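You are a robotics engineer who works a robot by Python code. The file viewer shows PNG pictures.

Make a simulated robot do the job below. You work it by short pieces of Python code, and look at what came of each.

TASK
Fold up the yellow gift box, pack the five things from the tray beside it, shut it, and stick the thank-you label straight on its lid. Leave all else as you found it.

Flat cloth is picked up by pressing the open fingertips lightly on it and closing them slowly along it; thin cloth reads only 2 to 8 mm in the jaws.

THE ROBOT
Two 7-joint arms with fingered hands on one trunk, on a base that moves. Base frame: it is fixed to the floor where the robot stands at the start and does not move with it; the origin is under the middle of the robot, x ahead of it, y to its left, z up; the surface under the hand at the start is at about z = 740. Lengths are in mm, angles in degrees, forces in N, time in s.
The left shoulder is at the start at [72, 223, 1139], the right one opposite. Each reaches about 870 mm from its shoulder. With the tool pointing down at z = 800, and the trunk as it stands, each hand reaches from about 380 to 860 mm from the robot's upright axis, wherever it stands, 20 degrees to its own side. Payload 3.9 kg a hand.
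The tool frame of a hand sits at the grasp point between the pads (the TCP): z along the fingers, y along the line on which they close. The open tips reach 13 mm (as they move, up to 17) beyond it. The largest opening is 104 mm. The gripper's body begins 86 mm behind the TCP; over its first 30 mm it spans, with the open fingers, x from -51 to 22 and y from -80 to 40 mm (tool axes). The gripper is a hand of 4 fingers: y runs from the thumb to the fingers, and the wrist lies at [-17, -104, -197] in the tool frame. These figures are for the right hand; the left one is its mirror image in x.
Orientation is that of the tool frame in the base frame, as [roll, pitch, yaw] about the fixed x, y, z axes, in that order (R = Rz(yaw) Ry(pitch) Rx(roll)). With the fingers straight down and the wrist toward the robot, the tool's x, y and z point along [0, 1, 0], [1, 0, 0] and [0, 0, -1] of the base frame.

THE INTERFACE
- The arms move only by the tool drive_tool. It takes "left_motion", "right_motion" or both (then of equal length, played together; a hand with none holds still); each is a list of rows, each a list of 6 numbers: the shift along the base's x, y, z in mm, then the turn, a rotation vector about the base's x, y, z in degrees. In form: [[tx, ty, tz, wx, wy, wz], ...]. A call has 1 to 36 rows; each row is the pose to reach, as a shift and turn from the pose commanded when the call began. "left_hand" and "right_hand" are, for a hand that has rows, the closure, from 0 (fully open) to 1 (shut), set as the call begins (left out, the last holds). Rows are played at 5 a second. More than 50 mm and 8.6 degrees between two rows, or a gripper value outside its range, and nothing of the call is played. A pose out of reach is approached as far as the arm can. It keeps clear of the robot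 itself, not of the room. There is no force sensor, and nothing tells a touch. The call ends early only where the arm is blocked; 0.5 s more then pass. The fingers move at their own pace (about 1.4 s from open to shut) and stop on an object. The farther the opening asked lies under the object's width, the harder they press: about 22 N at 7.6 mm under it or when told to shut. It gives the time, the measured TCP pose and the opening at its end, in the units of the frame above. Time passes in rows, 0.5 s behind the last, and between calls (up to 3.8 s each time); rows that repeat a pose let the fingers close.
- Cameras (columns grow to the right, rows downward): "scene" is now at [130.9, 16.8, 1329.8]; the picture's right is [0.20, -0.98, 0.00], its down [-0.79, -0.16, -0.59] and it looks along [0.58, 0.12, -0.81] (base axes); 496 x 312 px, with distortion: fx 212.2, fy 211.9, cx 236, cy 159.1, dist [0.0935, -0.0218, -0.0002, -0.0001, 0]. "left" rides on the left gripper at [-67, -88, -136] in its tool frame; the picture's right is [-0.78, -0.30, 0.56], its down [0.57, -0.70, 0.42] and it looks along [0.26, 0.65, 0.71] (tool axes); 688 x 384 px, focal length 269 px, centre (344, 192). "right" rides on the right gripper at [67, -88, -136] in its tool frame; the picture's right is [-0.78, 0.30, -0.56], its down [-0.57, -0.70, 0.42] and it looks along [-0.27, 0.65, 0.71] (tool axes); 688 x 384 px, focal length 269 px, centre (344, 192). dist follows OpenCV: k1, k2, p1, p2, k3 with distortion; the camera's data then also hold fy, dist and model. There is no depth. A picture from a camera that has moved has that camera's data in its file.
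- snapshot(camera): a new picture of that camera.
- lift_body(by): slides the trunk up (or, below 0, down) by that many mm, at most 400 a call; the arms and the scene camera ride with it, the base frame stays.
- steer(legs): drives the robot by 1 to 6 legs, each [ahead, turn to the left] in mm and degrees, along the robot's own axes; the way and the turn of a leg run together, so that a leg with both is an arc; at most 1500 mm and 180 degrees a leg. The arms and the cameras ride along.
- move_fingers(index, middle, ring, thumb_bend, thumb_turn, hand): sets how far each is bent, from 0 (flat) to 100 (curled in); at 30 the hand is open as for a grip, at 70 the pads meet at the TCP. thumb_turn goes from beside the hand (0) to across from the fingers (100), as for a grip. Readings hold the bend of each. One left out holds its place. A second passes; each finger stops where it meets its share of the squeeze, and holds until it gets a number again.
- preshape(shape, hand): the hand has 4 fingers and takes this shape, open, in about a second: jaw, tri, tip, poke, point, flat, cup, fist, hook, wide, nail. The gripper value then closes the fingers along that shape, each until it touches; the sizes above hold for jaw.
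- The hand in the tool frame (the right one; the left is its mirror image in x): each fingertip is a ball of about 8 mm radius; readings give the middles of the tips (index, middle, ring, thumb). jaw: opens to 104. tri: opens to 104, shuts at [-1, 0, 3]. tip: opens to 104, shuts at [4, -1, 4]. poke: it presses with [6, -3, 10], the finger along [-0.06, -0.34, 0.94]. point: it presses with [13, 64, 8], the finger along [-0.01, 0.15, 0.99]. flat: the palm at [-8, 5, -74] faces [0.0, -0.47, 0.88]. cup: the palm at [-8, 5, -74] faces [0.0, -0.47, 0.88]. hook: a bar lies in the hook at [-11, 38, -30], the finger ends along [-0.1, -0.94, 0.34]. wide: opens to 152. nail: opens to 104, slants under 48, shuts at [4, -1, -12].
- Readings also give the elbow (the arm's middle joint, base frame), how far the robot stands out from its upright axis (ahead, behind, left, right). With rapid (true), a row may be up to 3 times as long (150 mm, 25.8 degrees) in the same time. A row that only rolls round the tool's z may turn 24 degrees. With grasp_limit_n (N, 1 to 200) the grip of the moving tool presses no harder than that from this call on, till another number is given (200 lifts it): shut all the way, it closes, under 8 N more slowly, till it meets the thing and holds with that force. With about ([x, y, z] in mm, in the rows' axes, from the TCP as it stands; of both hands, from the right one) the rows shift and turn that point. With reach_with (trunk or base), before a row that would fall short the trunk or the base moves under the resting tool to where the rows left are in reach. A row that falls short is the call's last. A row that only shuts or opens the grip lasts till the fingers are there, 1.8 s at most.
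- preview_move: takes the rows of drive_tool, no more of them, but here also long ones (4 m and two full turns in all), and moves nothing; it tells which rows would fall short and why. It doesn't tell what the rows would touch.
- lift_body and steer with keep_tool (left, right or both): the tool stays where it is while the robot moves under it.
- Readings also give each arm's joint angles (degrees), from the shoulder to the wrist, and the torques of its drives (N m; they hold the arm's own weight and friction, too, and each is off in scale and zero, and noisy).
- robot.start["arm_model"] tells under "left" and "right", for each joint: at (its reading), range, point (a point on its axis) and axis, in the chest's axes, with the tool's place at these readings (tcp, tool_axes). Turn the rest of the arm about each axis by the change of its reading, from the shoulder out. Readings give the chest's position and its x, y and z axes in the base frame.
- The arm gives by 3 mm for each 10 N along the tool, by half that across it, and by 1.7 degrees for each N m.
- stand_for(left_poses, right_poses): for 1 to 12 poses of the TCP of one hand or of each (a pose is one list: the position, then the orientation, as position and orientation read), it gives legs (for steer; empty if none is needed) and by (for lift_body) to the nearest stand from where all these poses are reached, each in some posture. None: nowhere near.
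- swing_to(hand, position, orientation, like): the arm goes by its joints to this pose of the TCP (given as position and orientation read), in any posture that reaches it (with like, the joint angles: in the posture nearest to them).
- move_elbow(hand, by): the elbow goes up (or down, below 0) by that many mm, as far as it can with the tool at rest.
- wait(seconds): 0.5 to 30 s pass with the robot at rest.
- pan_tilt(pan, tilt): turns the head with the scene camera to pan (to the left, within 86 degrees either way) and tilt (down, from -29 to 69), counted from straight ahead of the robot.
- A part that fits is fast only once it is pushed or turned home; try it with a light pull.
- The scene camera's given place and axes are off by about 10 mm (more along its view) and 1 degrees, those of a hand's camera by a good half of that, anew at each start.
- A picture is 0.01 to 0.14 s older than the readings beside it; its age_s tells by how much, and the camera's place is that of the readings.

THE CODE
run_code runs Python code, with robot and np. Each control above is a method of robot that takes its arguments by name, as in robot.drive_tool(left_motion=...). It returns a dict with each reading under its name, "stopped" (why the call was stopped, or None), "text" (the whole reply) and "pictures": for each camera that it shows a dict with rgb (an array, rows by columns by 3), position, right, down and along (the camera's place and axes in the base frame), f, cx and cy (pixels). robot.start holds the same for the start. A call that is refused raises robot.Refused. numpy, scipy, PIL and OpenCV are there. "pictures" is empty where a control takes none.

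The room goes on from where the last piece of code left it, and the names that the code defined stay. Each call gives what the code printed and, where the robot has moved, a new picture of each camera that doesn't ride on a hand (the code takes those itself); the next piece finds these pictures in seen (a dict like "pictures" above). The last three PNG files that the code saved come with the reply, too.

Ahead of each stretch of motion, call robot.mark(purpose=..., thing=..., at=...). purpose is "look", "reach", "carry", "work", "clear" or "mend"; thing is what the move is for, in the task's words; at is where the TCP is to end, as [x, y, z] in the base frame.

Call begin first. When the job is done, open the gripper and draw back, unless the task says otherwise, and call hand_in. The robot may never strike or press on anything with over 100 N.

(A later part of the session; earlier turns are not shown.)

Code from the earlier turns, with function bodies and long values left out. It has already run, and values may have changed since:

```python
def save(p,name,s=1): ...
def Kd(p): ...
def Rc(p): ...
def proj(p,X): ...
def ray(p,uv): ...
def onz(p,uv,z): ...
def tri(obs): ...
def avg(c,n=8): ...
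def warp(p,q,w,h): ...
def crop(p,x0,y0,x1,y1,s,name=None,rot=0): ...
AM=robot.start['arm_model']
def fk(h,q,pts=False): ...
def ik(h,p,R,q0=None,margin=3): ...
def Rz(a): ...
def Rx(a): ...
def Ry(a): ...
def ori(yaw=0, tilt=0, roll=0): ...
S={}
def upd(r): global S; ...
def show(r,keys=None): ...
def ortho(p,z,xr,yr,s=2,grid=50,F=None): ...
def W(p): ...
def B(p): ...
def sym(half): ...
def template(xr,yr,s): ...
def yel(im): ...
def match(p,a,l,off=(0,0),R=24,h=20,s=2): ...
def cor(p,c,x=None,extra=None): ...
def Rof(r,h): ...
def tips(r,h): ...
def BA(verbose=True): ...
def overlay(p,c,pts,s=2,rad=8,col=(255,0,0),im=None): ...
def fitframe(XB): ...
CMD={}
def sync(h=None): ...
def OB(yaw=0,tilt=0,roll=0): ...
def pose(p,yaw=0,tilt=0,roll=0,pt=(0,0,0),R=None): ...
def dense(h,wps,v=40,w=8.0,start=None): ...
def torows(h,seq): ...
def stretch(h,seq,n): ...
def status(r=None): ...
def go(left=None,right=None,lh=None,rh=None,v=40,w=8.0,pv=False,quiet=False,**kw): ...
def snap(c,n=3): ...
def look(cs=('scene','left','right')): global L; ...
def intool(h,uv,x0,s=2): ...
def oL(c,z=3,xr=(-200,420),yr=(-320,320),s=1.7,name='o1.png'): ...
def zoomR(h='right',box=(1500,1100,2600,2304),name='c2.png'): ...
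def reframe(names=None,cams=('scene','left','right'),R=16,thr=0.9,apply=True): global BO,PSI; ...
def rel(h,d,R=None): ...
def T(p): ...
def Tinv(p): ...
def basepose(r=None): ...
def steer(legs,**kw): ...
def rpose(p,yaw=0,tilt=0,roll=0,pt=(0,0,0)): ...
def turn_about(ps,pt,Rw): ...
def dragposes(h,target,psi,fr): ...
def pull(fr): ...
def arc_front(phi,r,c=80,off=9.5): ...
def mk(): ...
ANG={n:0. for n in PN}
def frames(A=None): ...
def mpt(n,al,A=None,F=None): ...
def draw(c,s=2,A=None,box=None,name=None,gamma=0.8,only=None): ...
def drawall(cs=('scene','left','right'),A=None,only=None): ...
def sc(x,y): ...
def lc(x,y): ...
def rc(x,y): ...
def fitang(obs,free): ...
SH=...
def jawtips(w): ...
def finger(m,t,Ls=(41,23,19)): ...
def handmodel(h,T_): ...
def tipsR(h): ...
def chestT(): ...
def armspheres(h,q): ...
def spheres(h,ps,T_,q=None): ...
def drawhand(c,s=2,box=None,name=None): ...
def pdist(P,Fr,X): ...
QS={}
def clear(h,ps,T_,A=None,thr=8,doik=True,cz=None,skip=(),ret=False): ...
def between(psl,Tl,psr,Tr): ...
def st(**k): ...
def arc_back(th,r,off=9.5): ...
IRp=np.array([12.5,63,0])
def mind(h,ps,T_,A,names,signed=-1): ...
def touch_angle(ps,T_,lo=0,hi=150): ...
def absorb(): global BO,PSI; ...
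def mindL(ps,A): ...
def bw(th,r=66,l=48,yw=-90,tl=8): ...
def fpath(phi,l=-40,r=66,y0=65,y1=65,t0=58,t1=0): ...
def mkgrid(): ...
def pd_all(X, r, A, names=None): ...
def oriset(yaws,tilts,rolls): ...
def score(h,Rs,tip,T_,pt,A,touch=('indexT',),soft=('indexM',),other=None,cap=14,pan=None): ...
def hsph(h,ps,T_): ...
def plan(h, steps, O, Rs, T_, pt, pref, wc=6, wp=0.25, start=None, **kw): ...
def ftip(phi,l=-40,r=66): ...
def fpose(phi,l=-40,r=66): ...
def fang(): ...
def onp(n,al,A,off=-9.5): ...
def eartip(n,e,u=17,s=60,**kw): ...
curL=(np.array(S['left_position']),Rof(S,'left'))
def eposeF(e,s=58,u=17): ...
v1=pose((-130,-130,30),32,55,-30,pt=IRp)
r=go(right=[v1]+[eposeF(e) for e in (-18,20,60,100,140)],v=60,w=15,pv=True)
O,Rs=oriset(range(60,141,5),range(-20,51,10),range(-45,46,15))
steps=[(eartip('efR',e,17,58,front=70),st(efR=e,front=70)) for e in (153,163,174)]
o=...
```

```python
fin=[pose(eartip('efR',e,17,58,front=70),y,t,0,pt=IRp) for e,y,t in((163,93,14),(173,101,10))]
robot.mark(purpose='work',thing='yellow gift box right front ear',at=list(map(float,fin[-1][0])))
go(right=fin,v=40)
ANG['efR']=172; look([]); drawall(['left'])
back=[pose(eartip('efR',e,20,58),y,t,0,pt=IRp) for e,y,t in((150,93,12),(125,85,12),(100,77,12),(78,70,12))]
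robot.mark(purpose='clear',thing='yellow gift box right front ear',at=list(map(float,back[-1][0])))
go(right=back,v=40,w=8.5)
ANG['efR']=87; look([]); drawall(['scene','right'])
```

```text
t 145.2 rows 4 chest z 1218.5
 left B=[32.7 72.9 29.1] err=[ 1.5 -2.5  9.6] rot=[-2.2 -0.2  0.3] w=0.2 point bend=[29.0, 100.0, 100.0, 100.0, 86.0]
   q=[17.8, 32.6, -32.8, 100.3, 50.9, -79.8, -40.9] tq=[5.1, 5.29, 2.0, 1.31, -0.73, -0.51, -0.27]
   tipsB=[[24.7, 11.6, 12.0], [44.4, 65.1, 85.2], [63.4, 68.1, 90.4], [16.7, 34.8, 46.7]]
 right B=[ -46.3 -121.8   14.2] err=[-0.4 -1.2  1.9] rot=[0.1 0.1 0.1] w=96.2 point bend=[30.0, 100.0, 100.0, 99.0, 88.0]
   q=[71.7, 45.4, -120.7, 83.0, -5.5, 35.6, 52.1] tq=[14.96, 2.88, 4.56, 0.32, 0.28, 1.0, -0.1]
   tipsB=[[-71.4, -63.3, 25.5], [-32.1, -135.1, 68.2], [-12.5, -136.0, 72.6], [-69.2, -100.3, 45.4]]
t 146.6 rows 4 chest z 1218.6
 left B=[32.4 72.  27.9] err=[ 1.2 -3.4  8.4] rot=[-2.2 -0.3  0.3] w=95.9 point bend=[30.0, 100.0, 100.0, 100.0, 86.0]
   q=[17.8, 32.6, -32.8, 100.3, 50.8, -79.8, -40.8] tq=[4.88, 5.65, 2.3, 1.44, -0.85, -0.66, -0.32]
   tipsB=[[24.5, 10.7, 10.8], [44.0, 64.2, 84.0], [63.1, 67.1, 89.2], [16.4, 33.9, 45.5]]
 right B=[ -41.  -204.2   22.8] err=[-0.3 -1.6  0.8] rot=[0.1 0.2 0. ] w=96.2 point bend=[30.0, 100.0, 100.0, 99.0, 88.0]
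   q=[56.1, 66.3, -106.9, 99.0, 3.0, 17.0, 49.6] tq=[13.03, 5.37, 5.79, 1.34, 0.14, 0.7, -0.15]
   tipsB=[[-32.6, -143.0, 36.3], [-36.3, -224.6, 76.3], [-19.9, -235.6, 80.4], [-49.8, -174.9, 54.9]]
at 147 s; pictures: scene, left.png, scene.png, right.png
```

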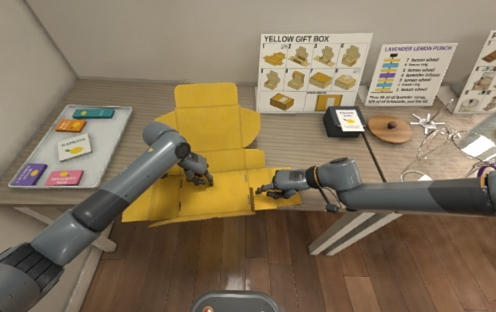

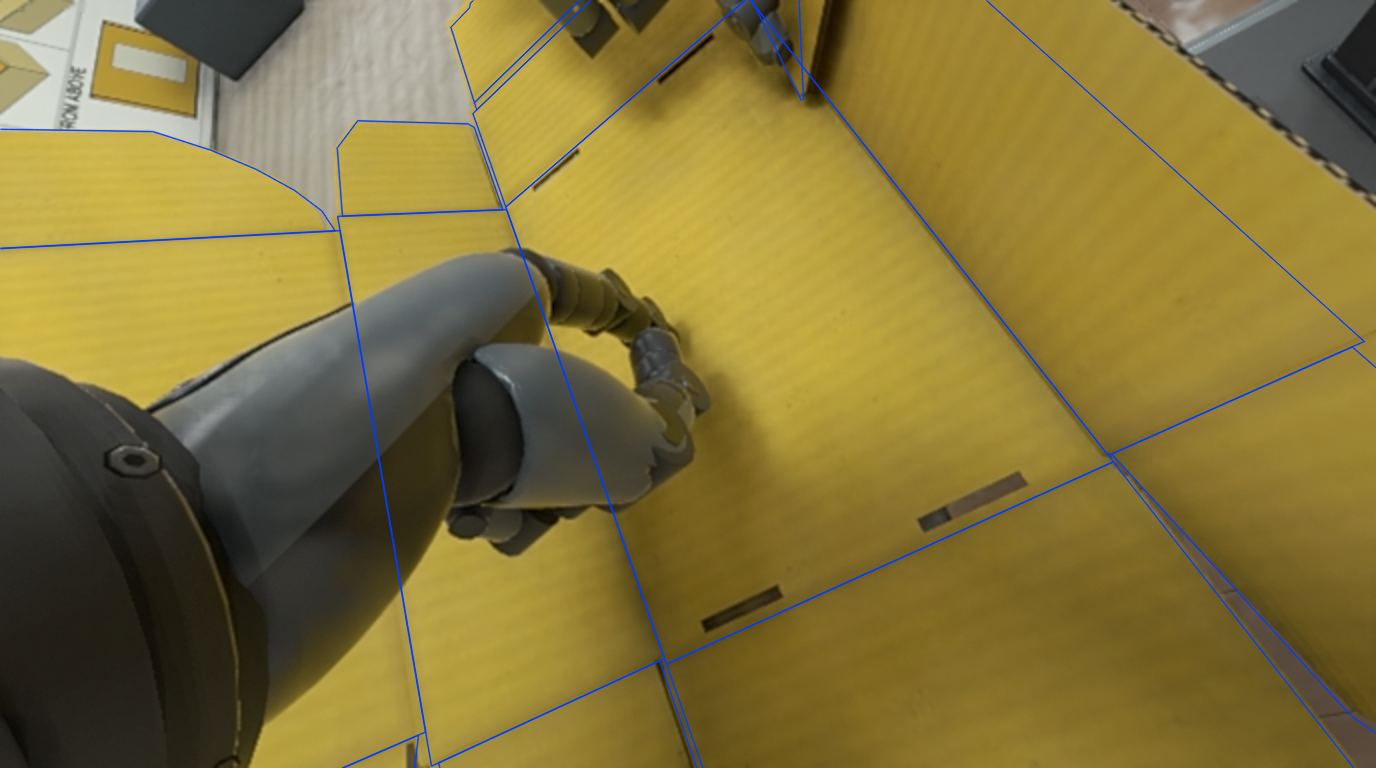

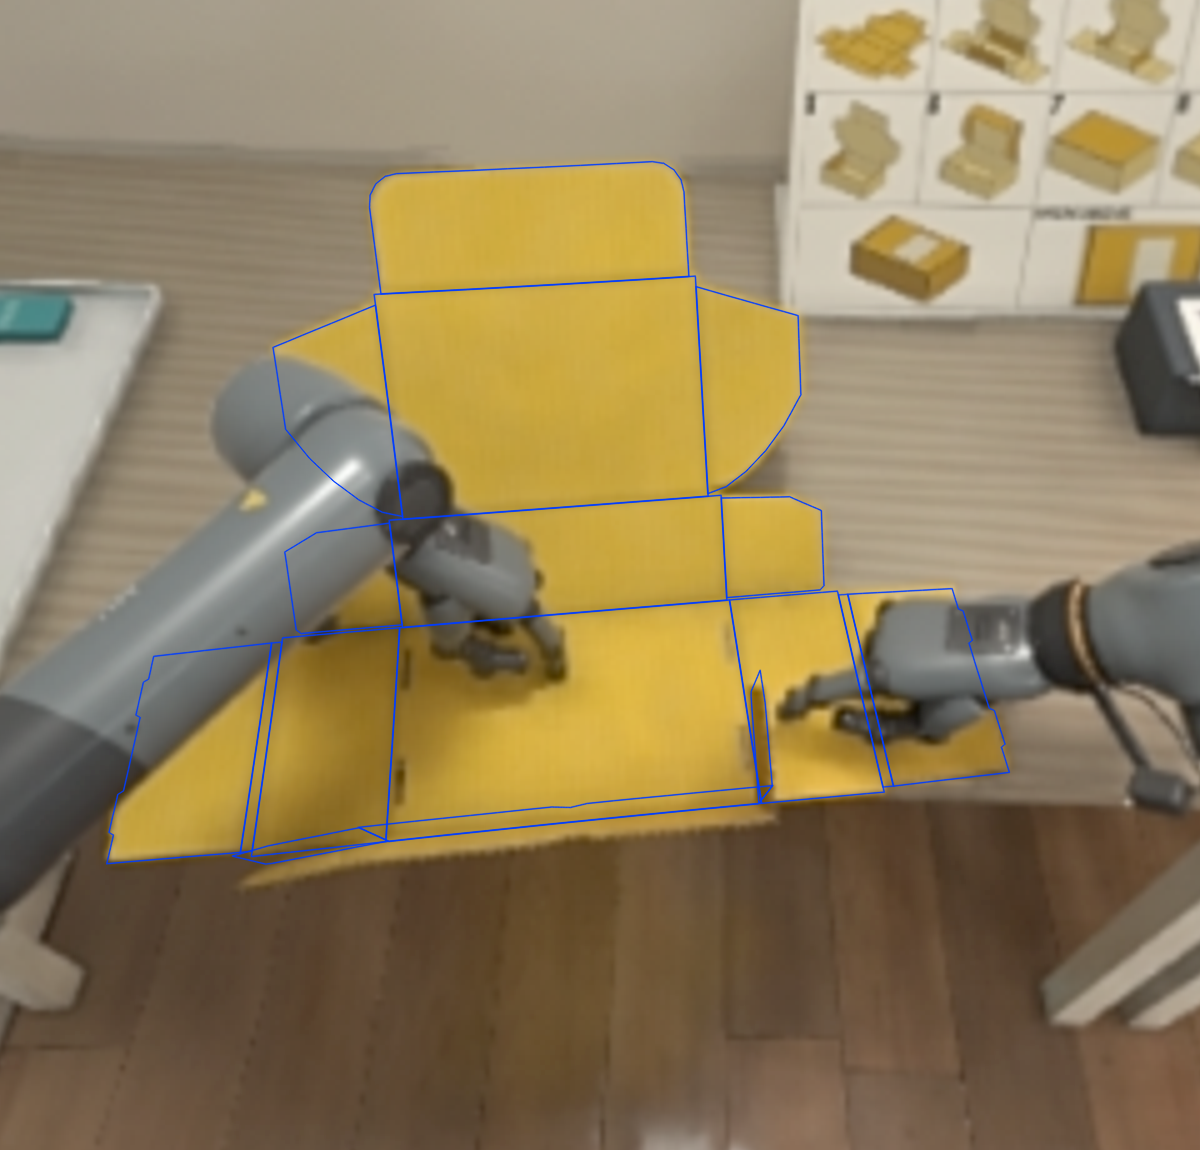

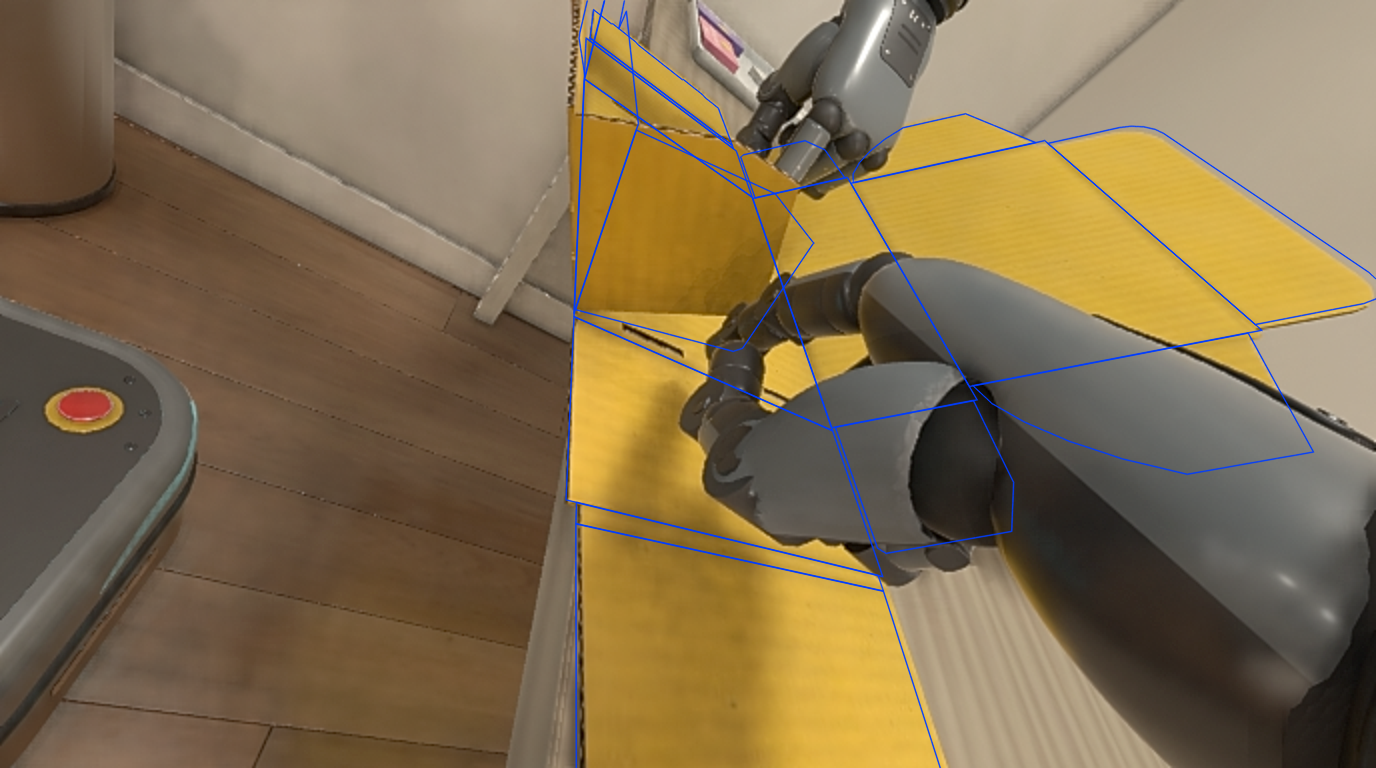

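```python
obs=[(sc(240,886),'efL',(-141,191)),(sc(775,820),'front',(-158,-118)),(rc(574,116),'front',(-158,-118)),(rc(801,188),'efR',(-141,-191)),(rc(734,140),'efR',(-153,-168))]
fitang(obs,['front','efR']); drawall(['scene','right'])
O,Rs=oriset(range(-20,151,10),range(-30,71,10),range(-45,76,15))
steps=[(eartip('ebR',e,u=26,s=58),st(ebR=max(e,0))) for e in (-5,10,25,40,60,80,100,120,140,158,172)]
o=plan('right',steps,O,Rs,SH['point'],IRp,(60,10,0),other=hsph('left',curL,SH['point']),pan=['ebR'],cap=10)
QS.clear()
for (tp,A),oo in zip(steps,o): print(clear('right',pose(tp,*oo,pt=IRp),SH['point'],A,thr=8))
```

```text
{'front': 61.3, 'efR': 88.9} res px [-1.6 -0.5  0.2 -0.2 -0.4 -4.1 -3.1 -0.4  1.3  2.2]
[ 108. -176.   11.] [ 20. -30.  45.] 6.7 best 6.7
[  97. -178.   22.] [ 20. -30.  45.] 5.0 best 8.1
[  85. -176.   32.] [ 20. -30.  45.] 9.2 best 10.0
[  75. -170.   41.] [ 30. -20.  45.] 10.0 best 10.0
[  63. -156.   52.] [ 40. -10.  45.] 10.0 best 10.0
[  56. -138.   58.] [40.  0. 30.] 10.0 best 10.0
[  53. -118.   61.] [40.  0. 30.] 10.0 best 10.0
[ 56. -98.  58.] [40.  0. 30.] 10.0 best 10.0
[ 64. -80.  51.] [40.  0. 30.] 10.0 best 10.0
[ 74. -68.  42.] [40.  0. 30.] 10.0 best 10.0
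[ 84. -62.  33.] [40.  0. 30.] 10.0 best 10.0
ik9 el15 w77 ebR-indexT:5 ebR+thumbT:7 TABLE indexT:3
ik0 el26 w73 ebR-indexT:0 ebR-indexM:4
ik0 el41 w67 ebR-indexT:0 ebR-indexM:6
ik0 el51 w61 ebR-indexT:0 ebR-indexM:5
ik0 el57 w58 ebR-indexT:-0 ebR-indexM:6
ik0 el86 w26 ebR-indexT:-0 ebR-indexM:5
ik0 el87 w23 ebR-indexT:-0 ebR-indexM:6
ik0 el87 w21 ebR-indexT:-0 ebR-indexM:7
ik0 el85 w20 ebR-indexT:-0 ebR-indexM:7
ik0 el80 w21 ebR-indexT:0 ebR-indexM:6
ik0 el76 w22 ebR-indexT:-0 ebR-indexM:5
at 147 s; pictures: scene.png, right.png
```

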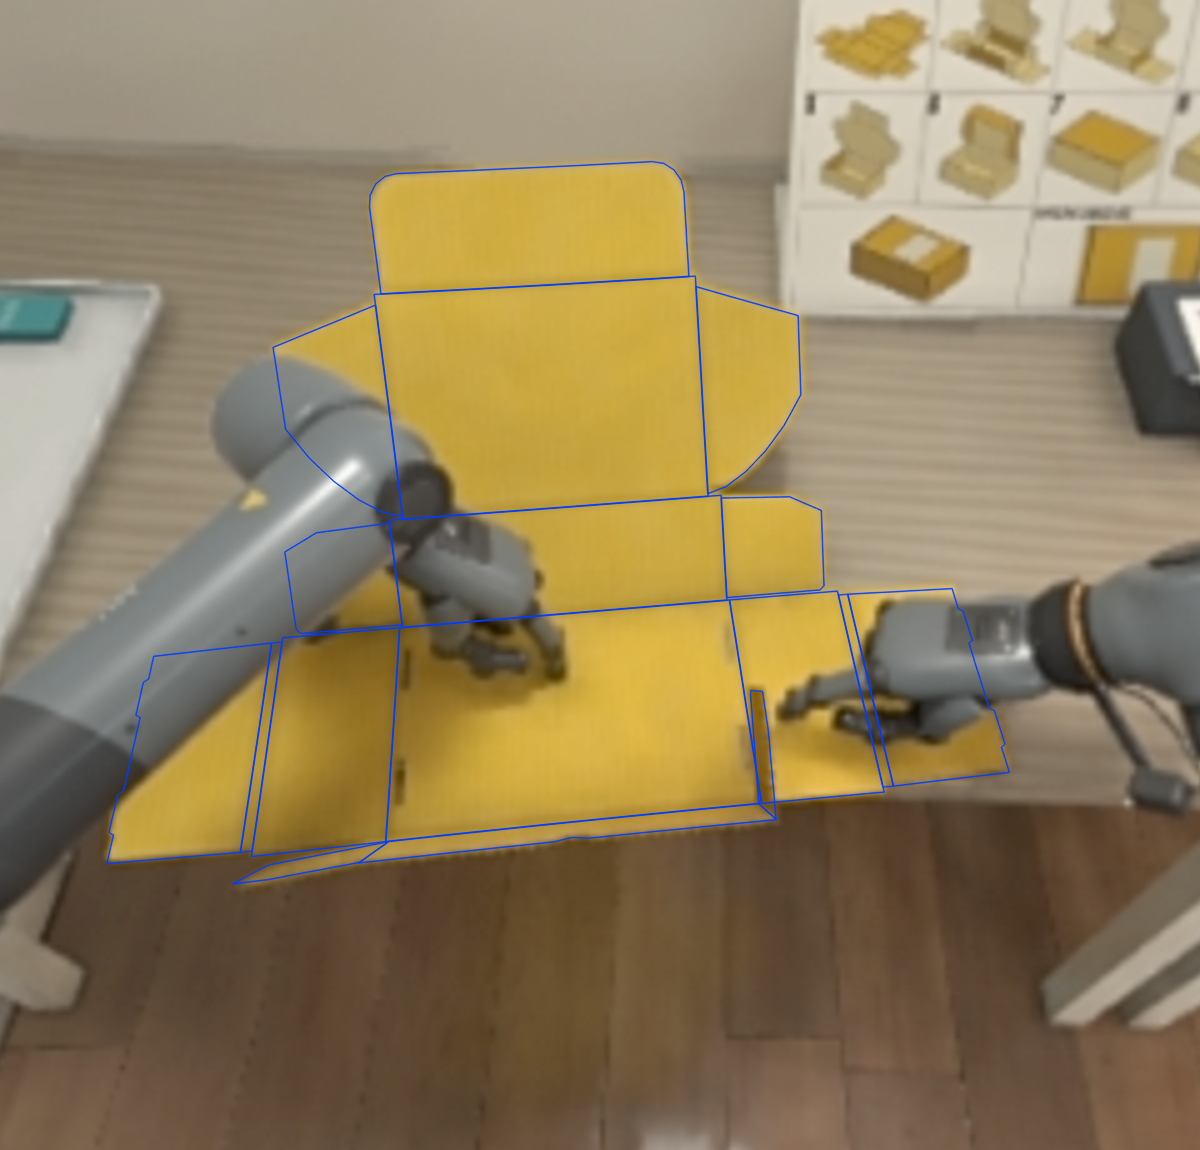

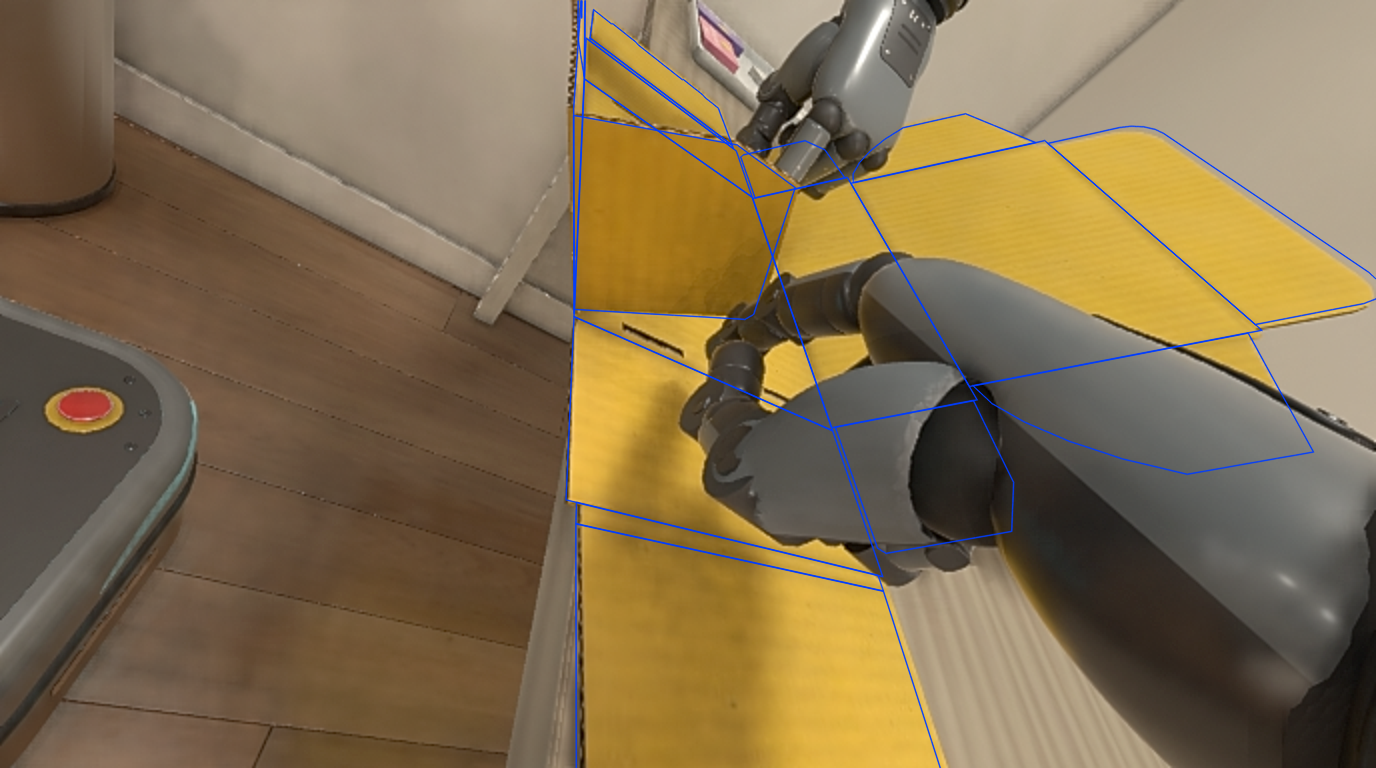

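```python
def shoulder(h):
    o,Rch=chestT(); return o+Rch@np.array(AM[h]['point'][1])
for el in(20,40,55,70,100,130):
    q=np.array(S['right_joint angles'],float); q[3]=el; P_,Q_=fk('right',q); print(el,np.linalg.norm(P_+Q_@np.array([-17,-104,-197.])-np.array(AM['right']['point'][1])).round(0),end='; ')
score0=score
def score(h,Rs,tip,T_,pt,A,dmax=610,**kw):
    c=score0(h,Rs,tip,T_,pt,A,**kw)
    wr=np.array([-17 if h=='right' else 17,-104,-197.]); X=np.asarray(tip,float)+Rs@(wr-np.asarray(pt,float))
    d=np.linalg.norm(X-B(shoulder(h)),axis=1)
    return np.minimum(c,kw.get('cap',14)-np.maximum(d-dmax,0)*.4-np.maximum(330-d,0)*.3)
```

```text
20 637.0; 40 619.0; 55 594.0; 70 558.0; 100 460.0; 130 334.0;
at 147 s; pictures: none, as the robot has not moved
```

```python
es=(-5,10,25,40,60,80,100,120,140,158,172)
def bt(e,n='ebR',**kw): return eartip(n,e,u=np.interp(e,[0,60],[30,24]),s=np.interp(e,[0,40],[64,58]),**kw)
steps=[(bt(e),st(ebR=max(e,0))) for e in es]
o=plan('right',steps,O,Rs,SH['point'],IRp,(60,10,15),other=hsph('left',curL,SH['point']),pan=['ebR'],cap=10,dmax=590)
QS.clear()
for (tp,A),oo in zip(steps,o): print(clear('right',pose(tp,*oo,pt=IRp),SH['point'],A,thr=8))
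```

```text
[ 111. -182.   14.] [ 10. -20.  45.] 8.3 best 9.1
[  98. -183.   24.] [ 10. -20.  45.] 7.9 best 9.7
[  85. -178.   34.] [ 10. -20.  45.] 9.7 best 10.0
[  75. -170.   41.] [ 20. -10.  45.] 10.0 best 10.0
[  62. -156.   50.] [ 20. -10.  45.] 10.0 best 10.0
[  54. -138.   57.] [ 20. -10.  45.] 10.0 best 10.0
[  52. -118.   59.] [ 20. -10.  45.] 10.0 best 10.0
[ 55. -98.  57.] [ 20. -10.  45.] 10.0 best 10.0
[ 62. -80.  49.] [ 20. -10.  45.] 10.0 best 10.0
[ 73. -68.  40.] [ 20. -10.  45.] 10.0 best 10.0
[ 83. -62.  31.] [ 20. -10.  45.] 10.0 best 10.0
ik0 el60 w43 ebR-indexM:4 ebR-indexT:5 TABLE indexT:6
ik0 el67 w40 ebR-indexT:0 ebR-indexM:1
ik0 el73 w37 ebR-indexT:0 ebR-indexM:4
ik0 el77 w35 ebR-indexT:0 ebR-indexM:5
ik0 el83 w31 ebR-indexT:0 ebR-indexM:8
ik0 el87 w28 ebR-indexT:-0
ik0 el89 w25 ebR-indexT:-0
ik0 el89 w23 ebR-indexT:0
ik0 el86 w22 ebR-indexT:0 ebR-indexM:7
ik0 el82 w22 ebR-indexT:-0 ebR-indexM:5
ik0 el78 w24 ebR-indexT:-0 ebR-indexM:2
at 147 s; pictures: none, as the robot has not moved
```

```python
def eposeB(e,**kw):
    k=[-5,25,50,120,172]
    return pose(bt(e,**kw),np.interp(e,k,[8,10,20,28,40]),np.interp(e,k,[-21,-20,-12,-5,0]),np.interp(e,k,[47,46,44,38,30]),pt=IRp)
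sync('right'); QS.clear()
v1=pose((40,-205,42),42,-3,22,pt=IRp); v2=pose((113,-212,17),10,-20,46,pt=IRp)
for p in dense('right',[v1,v2,eposeB(-5)],25,10): print(B(p[0]+p[1]@IRp).round(0),clear('right',p,SH['point']))
r=go(right=[v1,v2]+[eposeB(e) for e in (-5,25,60,100,140,170)],v=60,w=15,pv=True)
if 'every row is in reach' in r['text']:
    robot.mark(purpose='reach',thing='yellow gift box right back ear',at=list(map(float,eposeB(-5)[0])))
    go(right=[v1,v2,(*eposeB(-5),16)],v=40,w=8.4,quiet=True)
    robot.mark(purpose='work',thing='yellow gift box right back ear',at=list(map(float,eposeB(170)[0])))
    go(right=[eposeB(e) for e in range(5,106,10)],v=40)
    ANG['ebR']=103
    look([]); drawall(['scene','left','right'])
```

```text
[ -13. -157.   39.] ik0 el97 w18 
[   5. -172.   41.] ik0 el94 w20 
[  23. -188.   42.] ik0 el91 w22 
[  40. -205.   42.] ik0 el88 w25 
[  59. -206.   37.] ik0 el81 w31 
[  78. -208.   31.] ik0 el73 w37 
[  96. -210.   24.] ik0 el65 w43 
[ 113. -212.   17.] ik0 el56 w49 
[ 112. -197.   15.] ik0 el58 w47 ebR-indexT:6 TABLE indexT:7
[ 111. -182.   14.] ik0 el60 w45 ebR-indexM:5 ebR-indexT:5 TABLE indexT:6
12 rows: every row is in reach
right fingertips at the last pose, as now bent (base frame): [[471.0, 284.0, 772.0], [446.0, 203.0, 808.0], [455.0, 187.0, 803.0], [451.0, 258.0, 797.0]]
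t 152.2 rows 11 chest z 1219.7
 left B=[32.5 72.2 27.8] err=[ 1.3 -3.2  8.3] rot=[-2.1 -0.1  0.3] w=96.1 point bend=[29.0, 100.0, 100.0, 100.0, 86.0]
   q=[17.7, 32.5, -32.9, 100.1, 50.8, -79.7, -41.0] tq=[5.0, 5.72, 2.07, 1.57, -0.73, -0.66, -0.31]
   tipsB=[[24.5, 10.9, 10.6], [44.3, 64.3, 83.8], [63.4, 67.3, 89.0], [16.6, 34.1, 45.4]]
 right B=[   2.6 -151.7   57. ] err=[0.4 1.8 0.5] rot=[ 0.1 -0.1 -0.3] w=96.2 point bend=[30.0, 100.0, 100.0, 99.0, 88.0]
   q=[69.6, 55.4, -117.4, 89.7, 14.8, 21.3, 106.1] tq=[15.64, 3.66, 6.21, 0.22, 0.08, 0.79, -0.23]
   tipsB=[[50.9, -110.4, 59.3], [22.2, -191.4, 93.5], [27.4, -209.2, 85.6], [32.5, -137.1, 86.2]]
at 152 s; pictures: scene, scene.png, left.png, right.png
```

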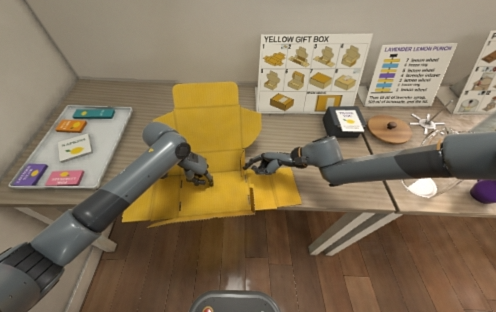

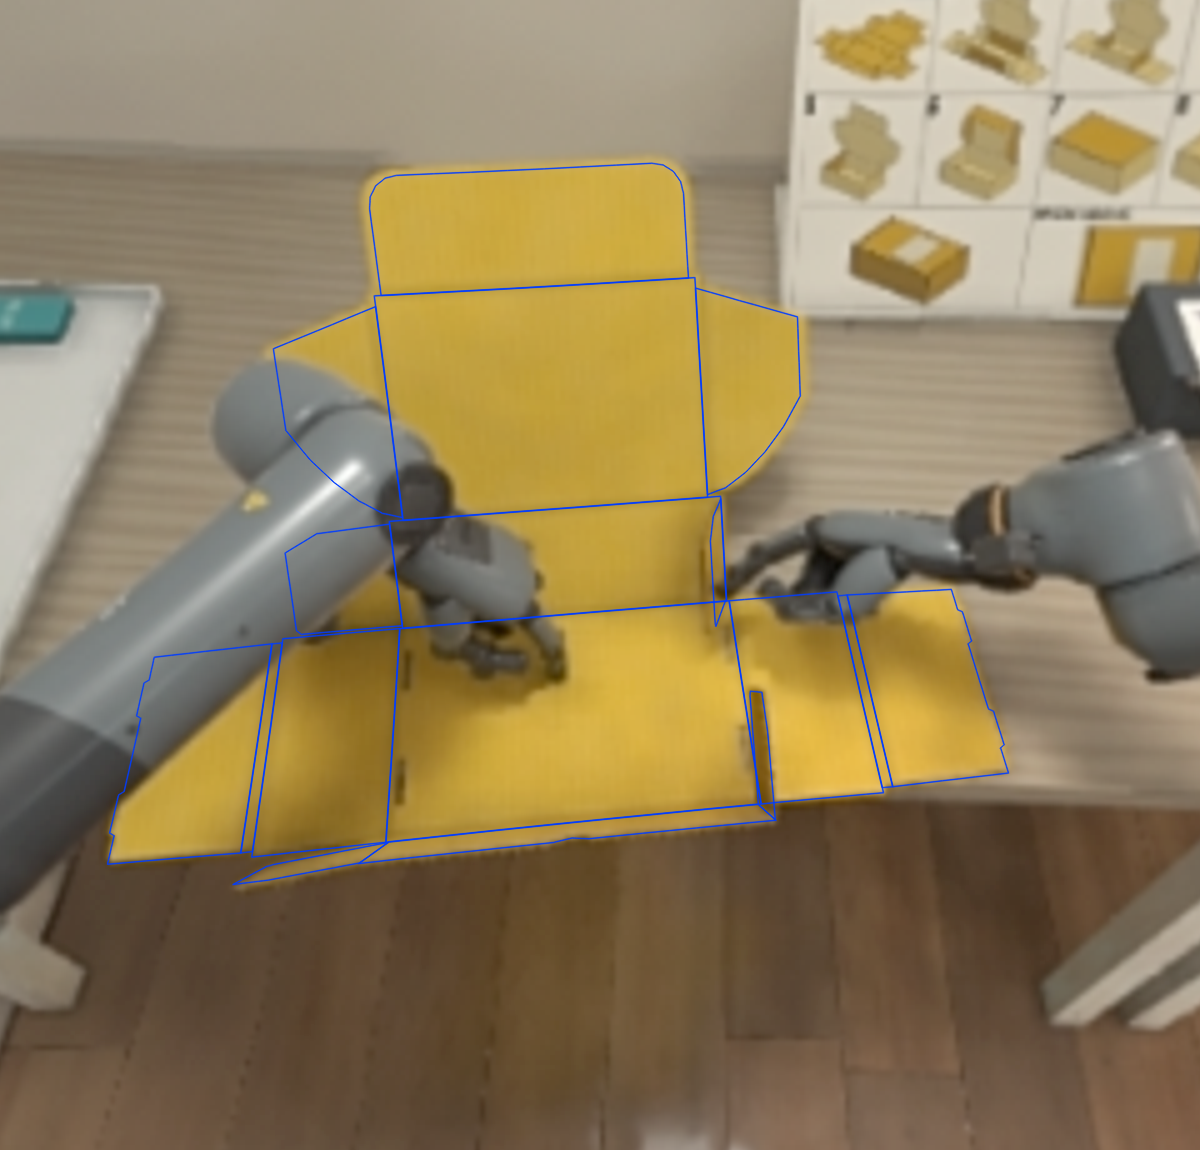

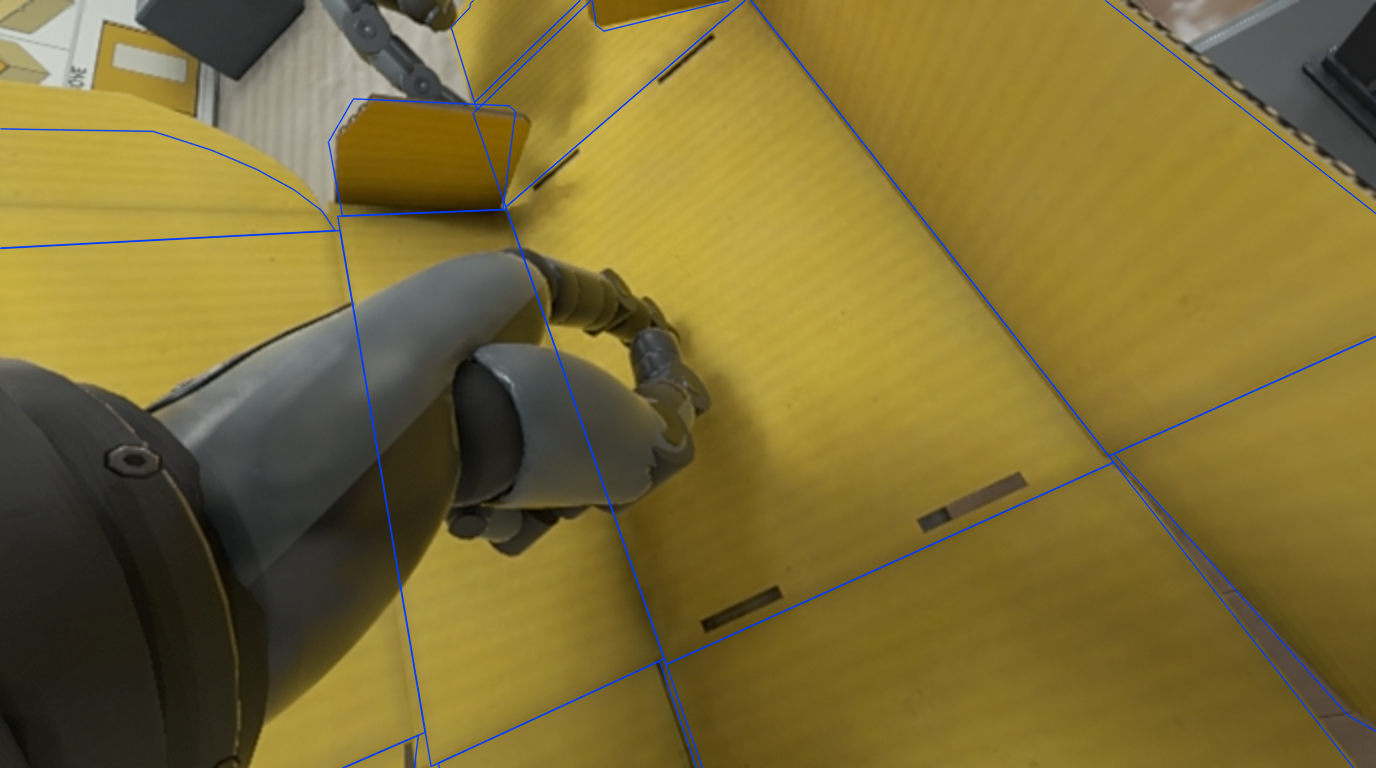

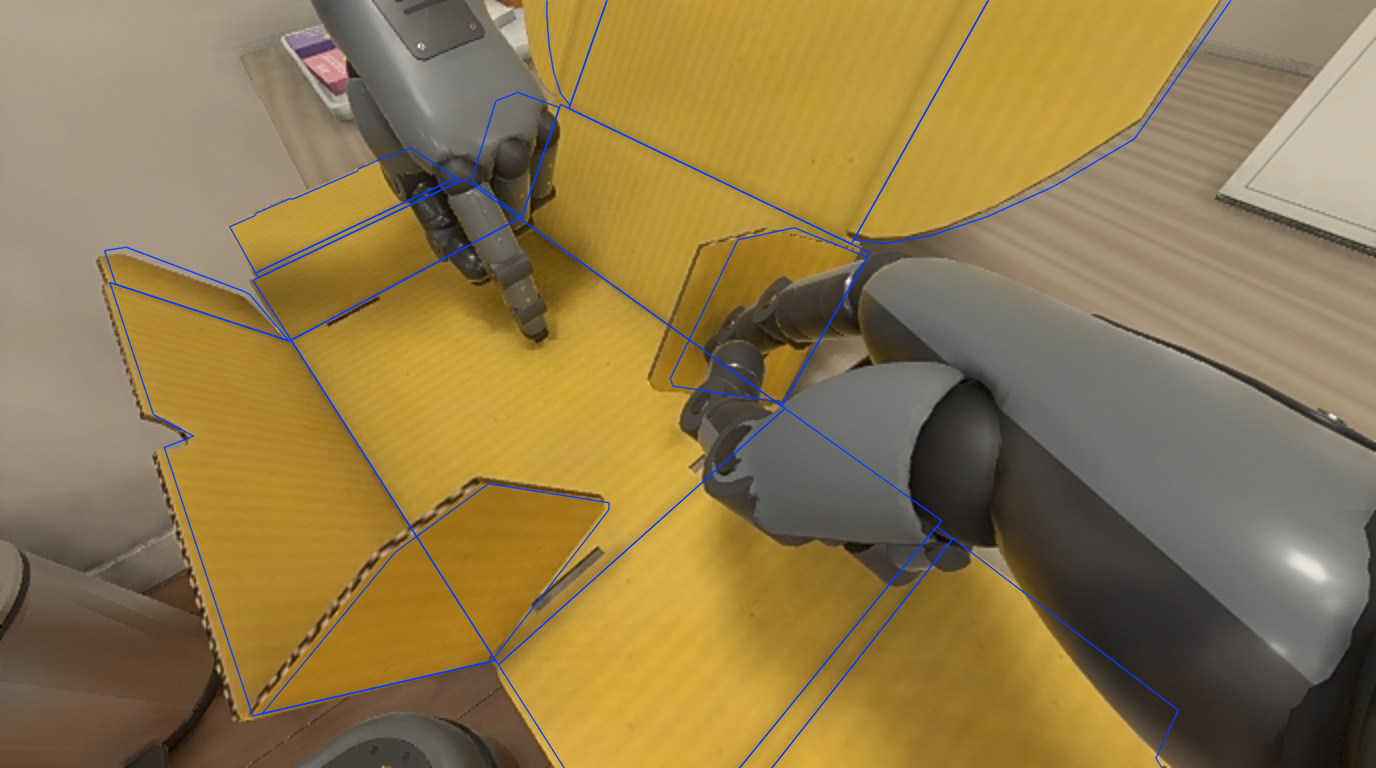

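```python
ANG['back']=52
def eB2(e,bk):
    k=[-5,25,50,120,172]
    return pose(eartip('ebR',e,u=21,s=58,back=bk),np.interp(e,k,[8,10,20,28,42]),np.interp(e,k,[-21,-20,-12,-5,0]),np.interp(e,k,[47,46,44,38,28]),pt=IRp)
seq=[(117,52),(129,51),(141,49),(152,47),(163,45),(173,43)]
QS.clear()
for e,bk in seq: print(e,clear('right',eB2(e,bk),SH['point'],st(ebR=e,back=bk)),between(curL,SH['point'],eB2(e,bk),SH['point']))
go(right=[eB2(*x) for x in seq],v=40)
ANG.update(ebR=172,back=43); look([]); drawall(['right'])
```

```text
117 ik0 el90 w19 ebR-indexT:0 ebR-indexM:8 hands indexP/indexT:88
129 ik0 el89 w19 ebR-indexT:0 ebR-indexM:7 hands indexP/indexT:78
141 ik0 el86 w19 ebR-indexT:0 ebR-indexM:7 hands indexP/indexT:71
152 ik0 el82 w20 ebR-indexT:0 ebR-indexM:7 hands indexP/indexT:68
163 ik0 el79 w21 ebR-indexT:-0 ebR-indexM:7 hands indexM/indexT:69
173 ik0 el75 w22 back+indexT:7 ebR-indexT:0 ebR-indexM:7 hands indexM/indexT:71
t 153.9 rows 6 chest z 1219.8
 left B=[32.4 72.4 28.1] err=[ 1.2 -3.   8.6] rot=[-2.1 -0.3  0.3] w=0.0 point bend=[29.0, 100.0, 100.0, 100.0, 86.0]
   q=[17.7, 32.5, -32.9, 100.1, 50.8, -79.7, -40.9] tq=[4.84, 5.6, 2.21, 1.42, -0.61, -0.68, -0.31]
   tipsB=[[23.9, 11.1, 10.8], [44.0, 64.5, 84.2], [63.1, 67.4, 89.4], [16.4, 34.2, 45.7]]
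 right B=[  42.9 -112.2   22.6] err=[-1.5  0.3  0.4] rot=[ 0.  -0.2  0.2] w=0.0 point bend=[29.0, 100.0, 100.0, 99.0, 88.0]
   q=[70.2, 41.4, -118.1, 74.9, 11.2, 22.5, 99.0] tq=[17.04, 4.09, 5.72, -1.06, 0.23, 0.34, -0.15]
   tipsB=[[82.2, -61.8, 28.8], [62.5, -143.1, 66.8], [72.6, -159.9, 62.4], [62.8, -88.7, 54.5]]
at 154 s; pictures: scene, right.png
```

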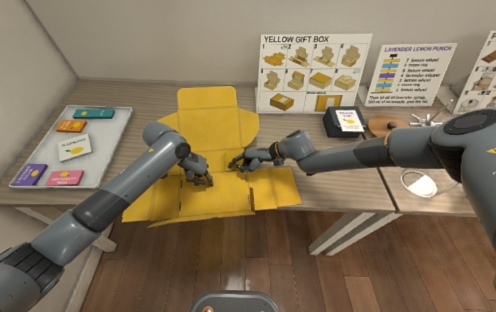

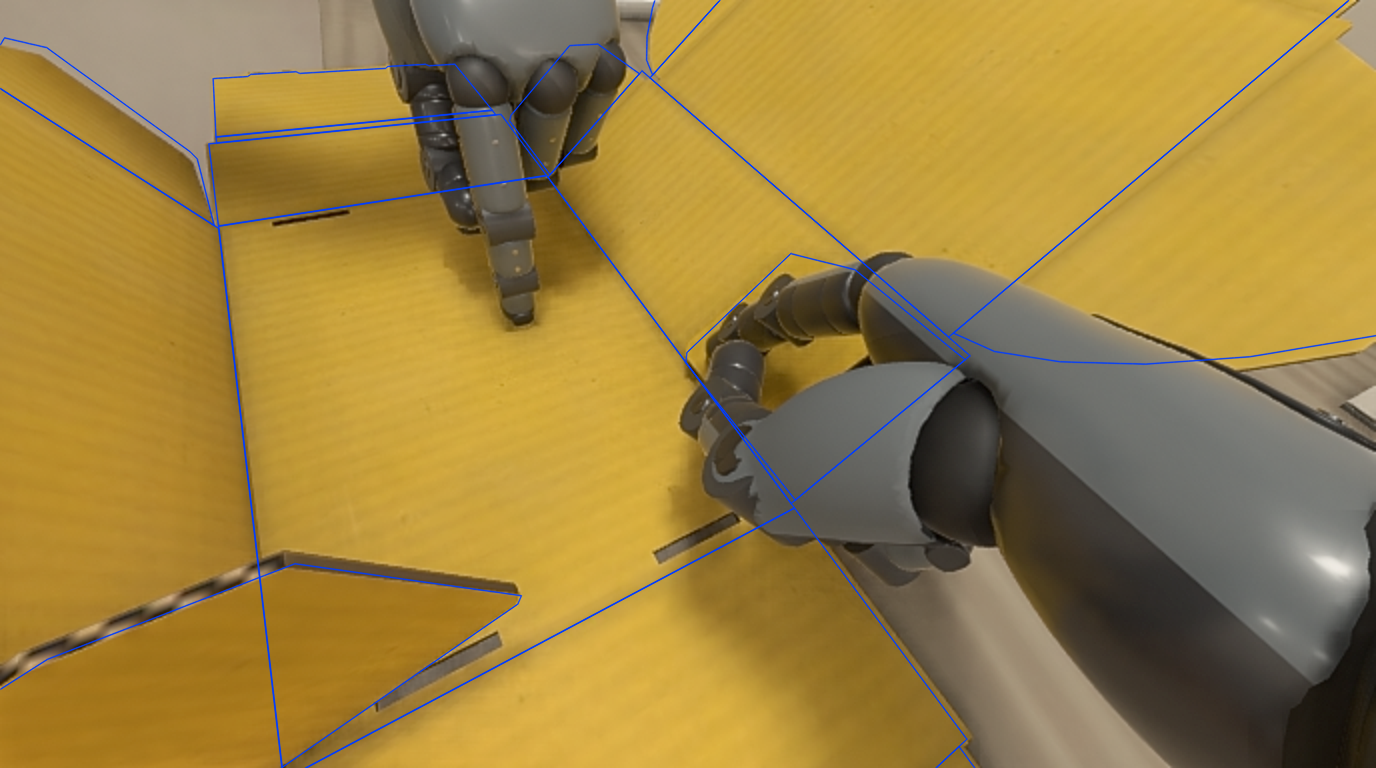

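```python
ANG.update(ebR=89,back=46)
holdR=pose((2,-28,0),68,-18,pt=IRp)
QS.clear()
pR=[eB2(150,46),eB2(125,46),pose(eartip('ebR',100,21,60),34,-5,30,pt=IRp),pose((22,-112,92),48,-10,18,pt=IRp),pose((4,-50,92),62,-16,4,pt=IRp),pose((2,-28,22),68,-18,pt=IRp),(*holdR,10)]
for p in dense('right',pR,25,10): print(B(p[0]+p[1]@IRp).round(0),clear('right',p,SH['point'],thr=10),between(curL,SH['point'],p,SH['point']))
r=go(right=pR,v=40,pv=True)
```

```text
[ 76. -68.  35.] ik0 el79 w21 ebR-middleP:-10 ebR-middleM:-10 hands indexM/indexT:70
[ 67. -73.  43.] ik0 el83 w20 ebR+indexP:-6 ebR-middleP:-5 hands indexP/indexT:69
[ 62. -83.  48.] ik0 el86 w20 ebR+indexP:-11 ebR+thumbT:2 hands indexP/indexT:75
[ 56. -93.  54.] ik0 el88 w19 ebR-indexP:-8 ebR+indexM:-6 hands indexP/indexT:83
[  53. -105.   57.] ik0 el89 w19 ebR+indexM:-9 ebR-indexP:-6 hands indexP/indexT:94
[  50. -118.   59.] ik0 el90 w19 ebR-indexT:-9 ebR-indexM:-6 hands indexP/indexT:105
[  41. -115.   71.] ik0 el92 w20 ebR+indexT:-4 ebR+indexM:-3 hands indexP/indexT:102
[  32. -113.   81.] ik0 el94 w20 ebR+indexT:8 hands indexP/indexT:102
[  22. -112.   92.] ik0 el96 w20  hands indexP/indexT:103
[ 16. -91.  92.] ik0 el97 w18  hands indexP/indexT:84
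[ 10. -70.  92.] ik0 el98 w15  hands indexP/indexT:65
[  4. -50.  92.] ik0 el99 w13  hands indexP/indexM:47
[  3. -43.  69.] ik0 el96 w12  hands indexP/indexM:33
[  3. -35.  45.] ik0 el93 w10  hands indexP/indexM:20
[  2. -28.  22.] ik0 el89 w9  hands indexP/indexP:11
[  2. -28.  15.] ik0 el88 w9 floor+indexT:4 TABLE indexT:7 hands indexP/indexP:9
[  2. -28.   7.] ik0 el87 w9 floor+indexT:-4 TABLE indexT:-1 hands indexP/indexP:10
[  2. -28.   0.] ik0 el86 w9 floor-indexT:-8 floor+indexM:6 TABLE indexT:-8 hands indexM/indexP:10
15 rows: every row is in reach
right fingertips at the last pose, as now bent (base frame): [[393.0, 322.0, 739.0], [395.0, 268.0, 814.0], [412.0, 259.0, 819.0], [379.0, 303.0, 774.0]]
at 154 s; pictures: scene
```

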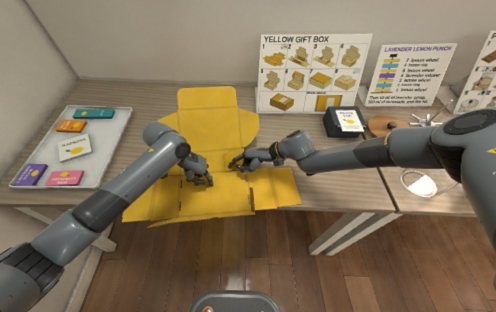

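```python
holdR=pose((0,-36,0),68,-18,pt=IRp)
pR=[eB2(150,46),eB2(125,46),pose(eartip('ebR',100,21,60),34,-5,30,pt=IRp),pose((22,-112,92),48,-10,18,pt=IRp),pose((2,-52,90),62,-16,4,pt=IRp),pose((0,-36,22),68,-18,pt=IRp),(*holdR,11)]
robot.mark(purpose='reach',thing='yellow gift box',at=list(map(float,holdR[0])))
go(right=pR,v=40,w=8.4)
look([]); drawall(['scene','left','right'])
```

```text
t 157.1 rows 14 chest z 1218.9
 left B=[32.  71.8 28.3] err=[ 0.8 -3.6  8.8] rot=[-1.9 -0.5  0.4] w=0.0 point bend=[30.0, 100.0, 100.0, 100.0, 86.0]
   q=[17.8, 32.5, -33.0, 99.9, 50.4, -79.5, -40.7] tq=[4.11, 5.58, 1.71, 1.95, -0.29, -1.17, -0.31]
   tipsB=[[23.4, 11.4, 11.1], [43.4, 63.6, 84.4], [62.4, 66.6, 89.7], [16.0, 33.5, 45.6]]
 right B=[-11.6 -93.6  29.6] err=[-0.7  2.6 10.1] rot=[ 2.  -0.8  0.6] w=96.1 point bend=[30.0, 100.0, 100.0, 99.0, 88.0]
   q=[98.0, 25.9, -141.9, 89.0, -7.0, 7.8, 108.8] tq=[10.92, 1.1, -0.15, -2.49, -0.16, -0.83, -0.22]
   tipsB=[[-1.9, -34.1, 12.0], [2.3, -88.9, 85.1], [19.2, -98.0, 91.1], [-15.4, -52.8, 46.5]]
at 157 s; pictures: scene, scene.png, left.png, right.png
```

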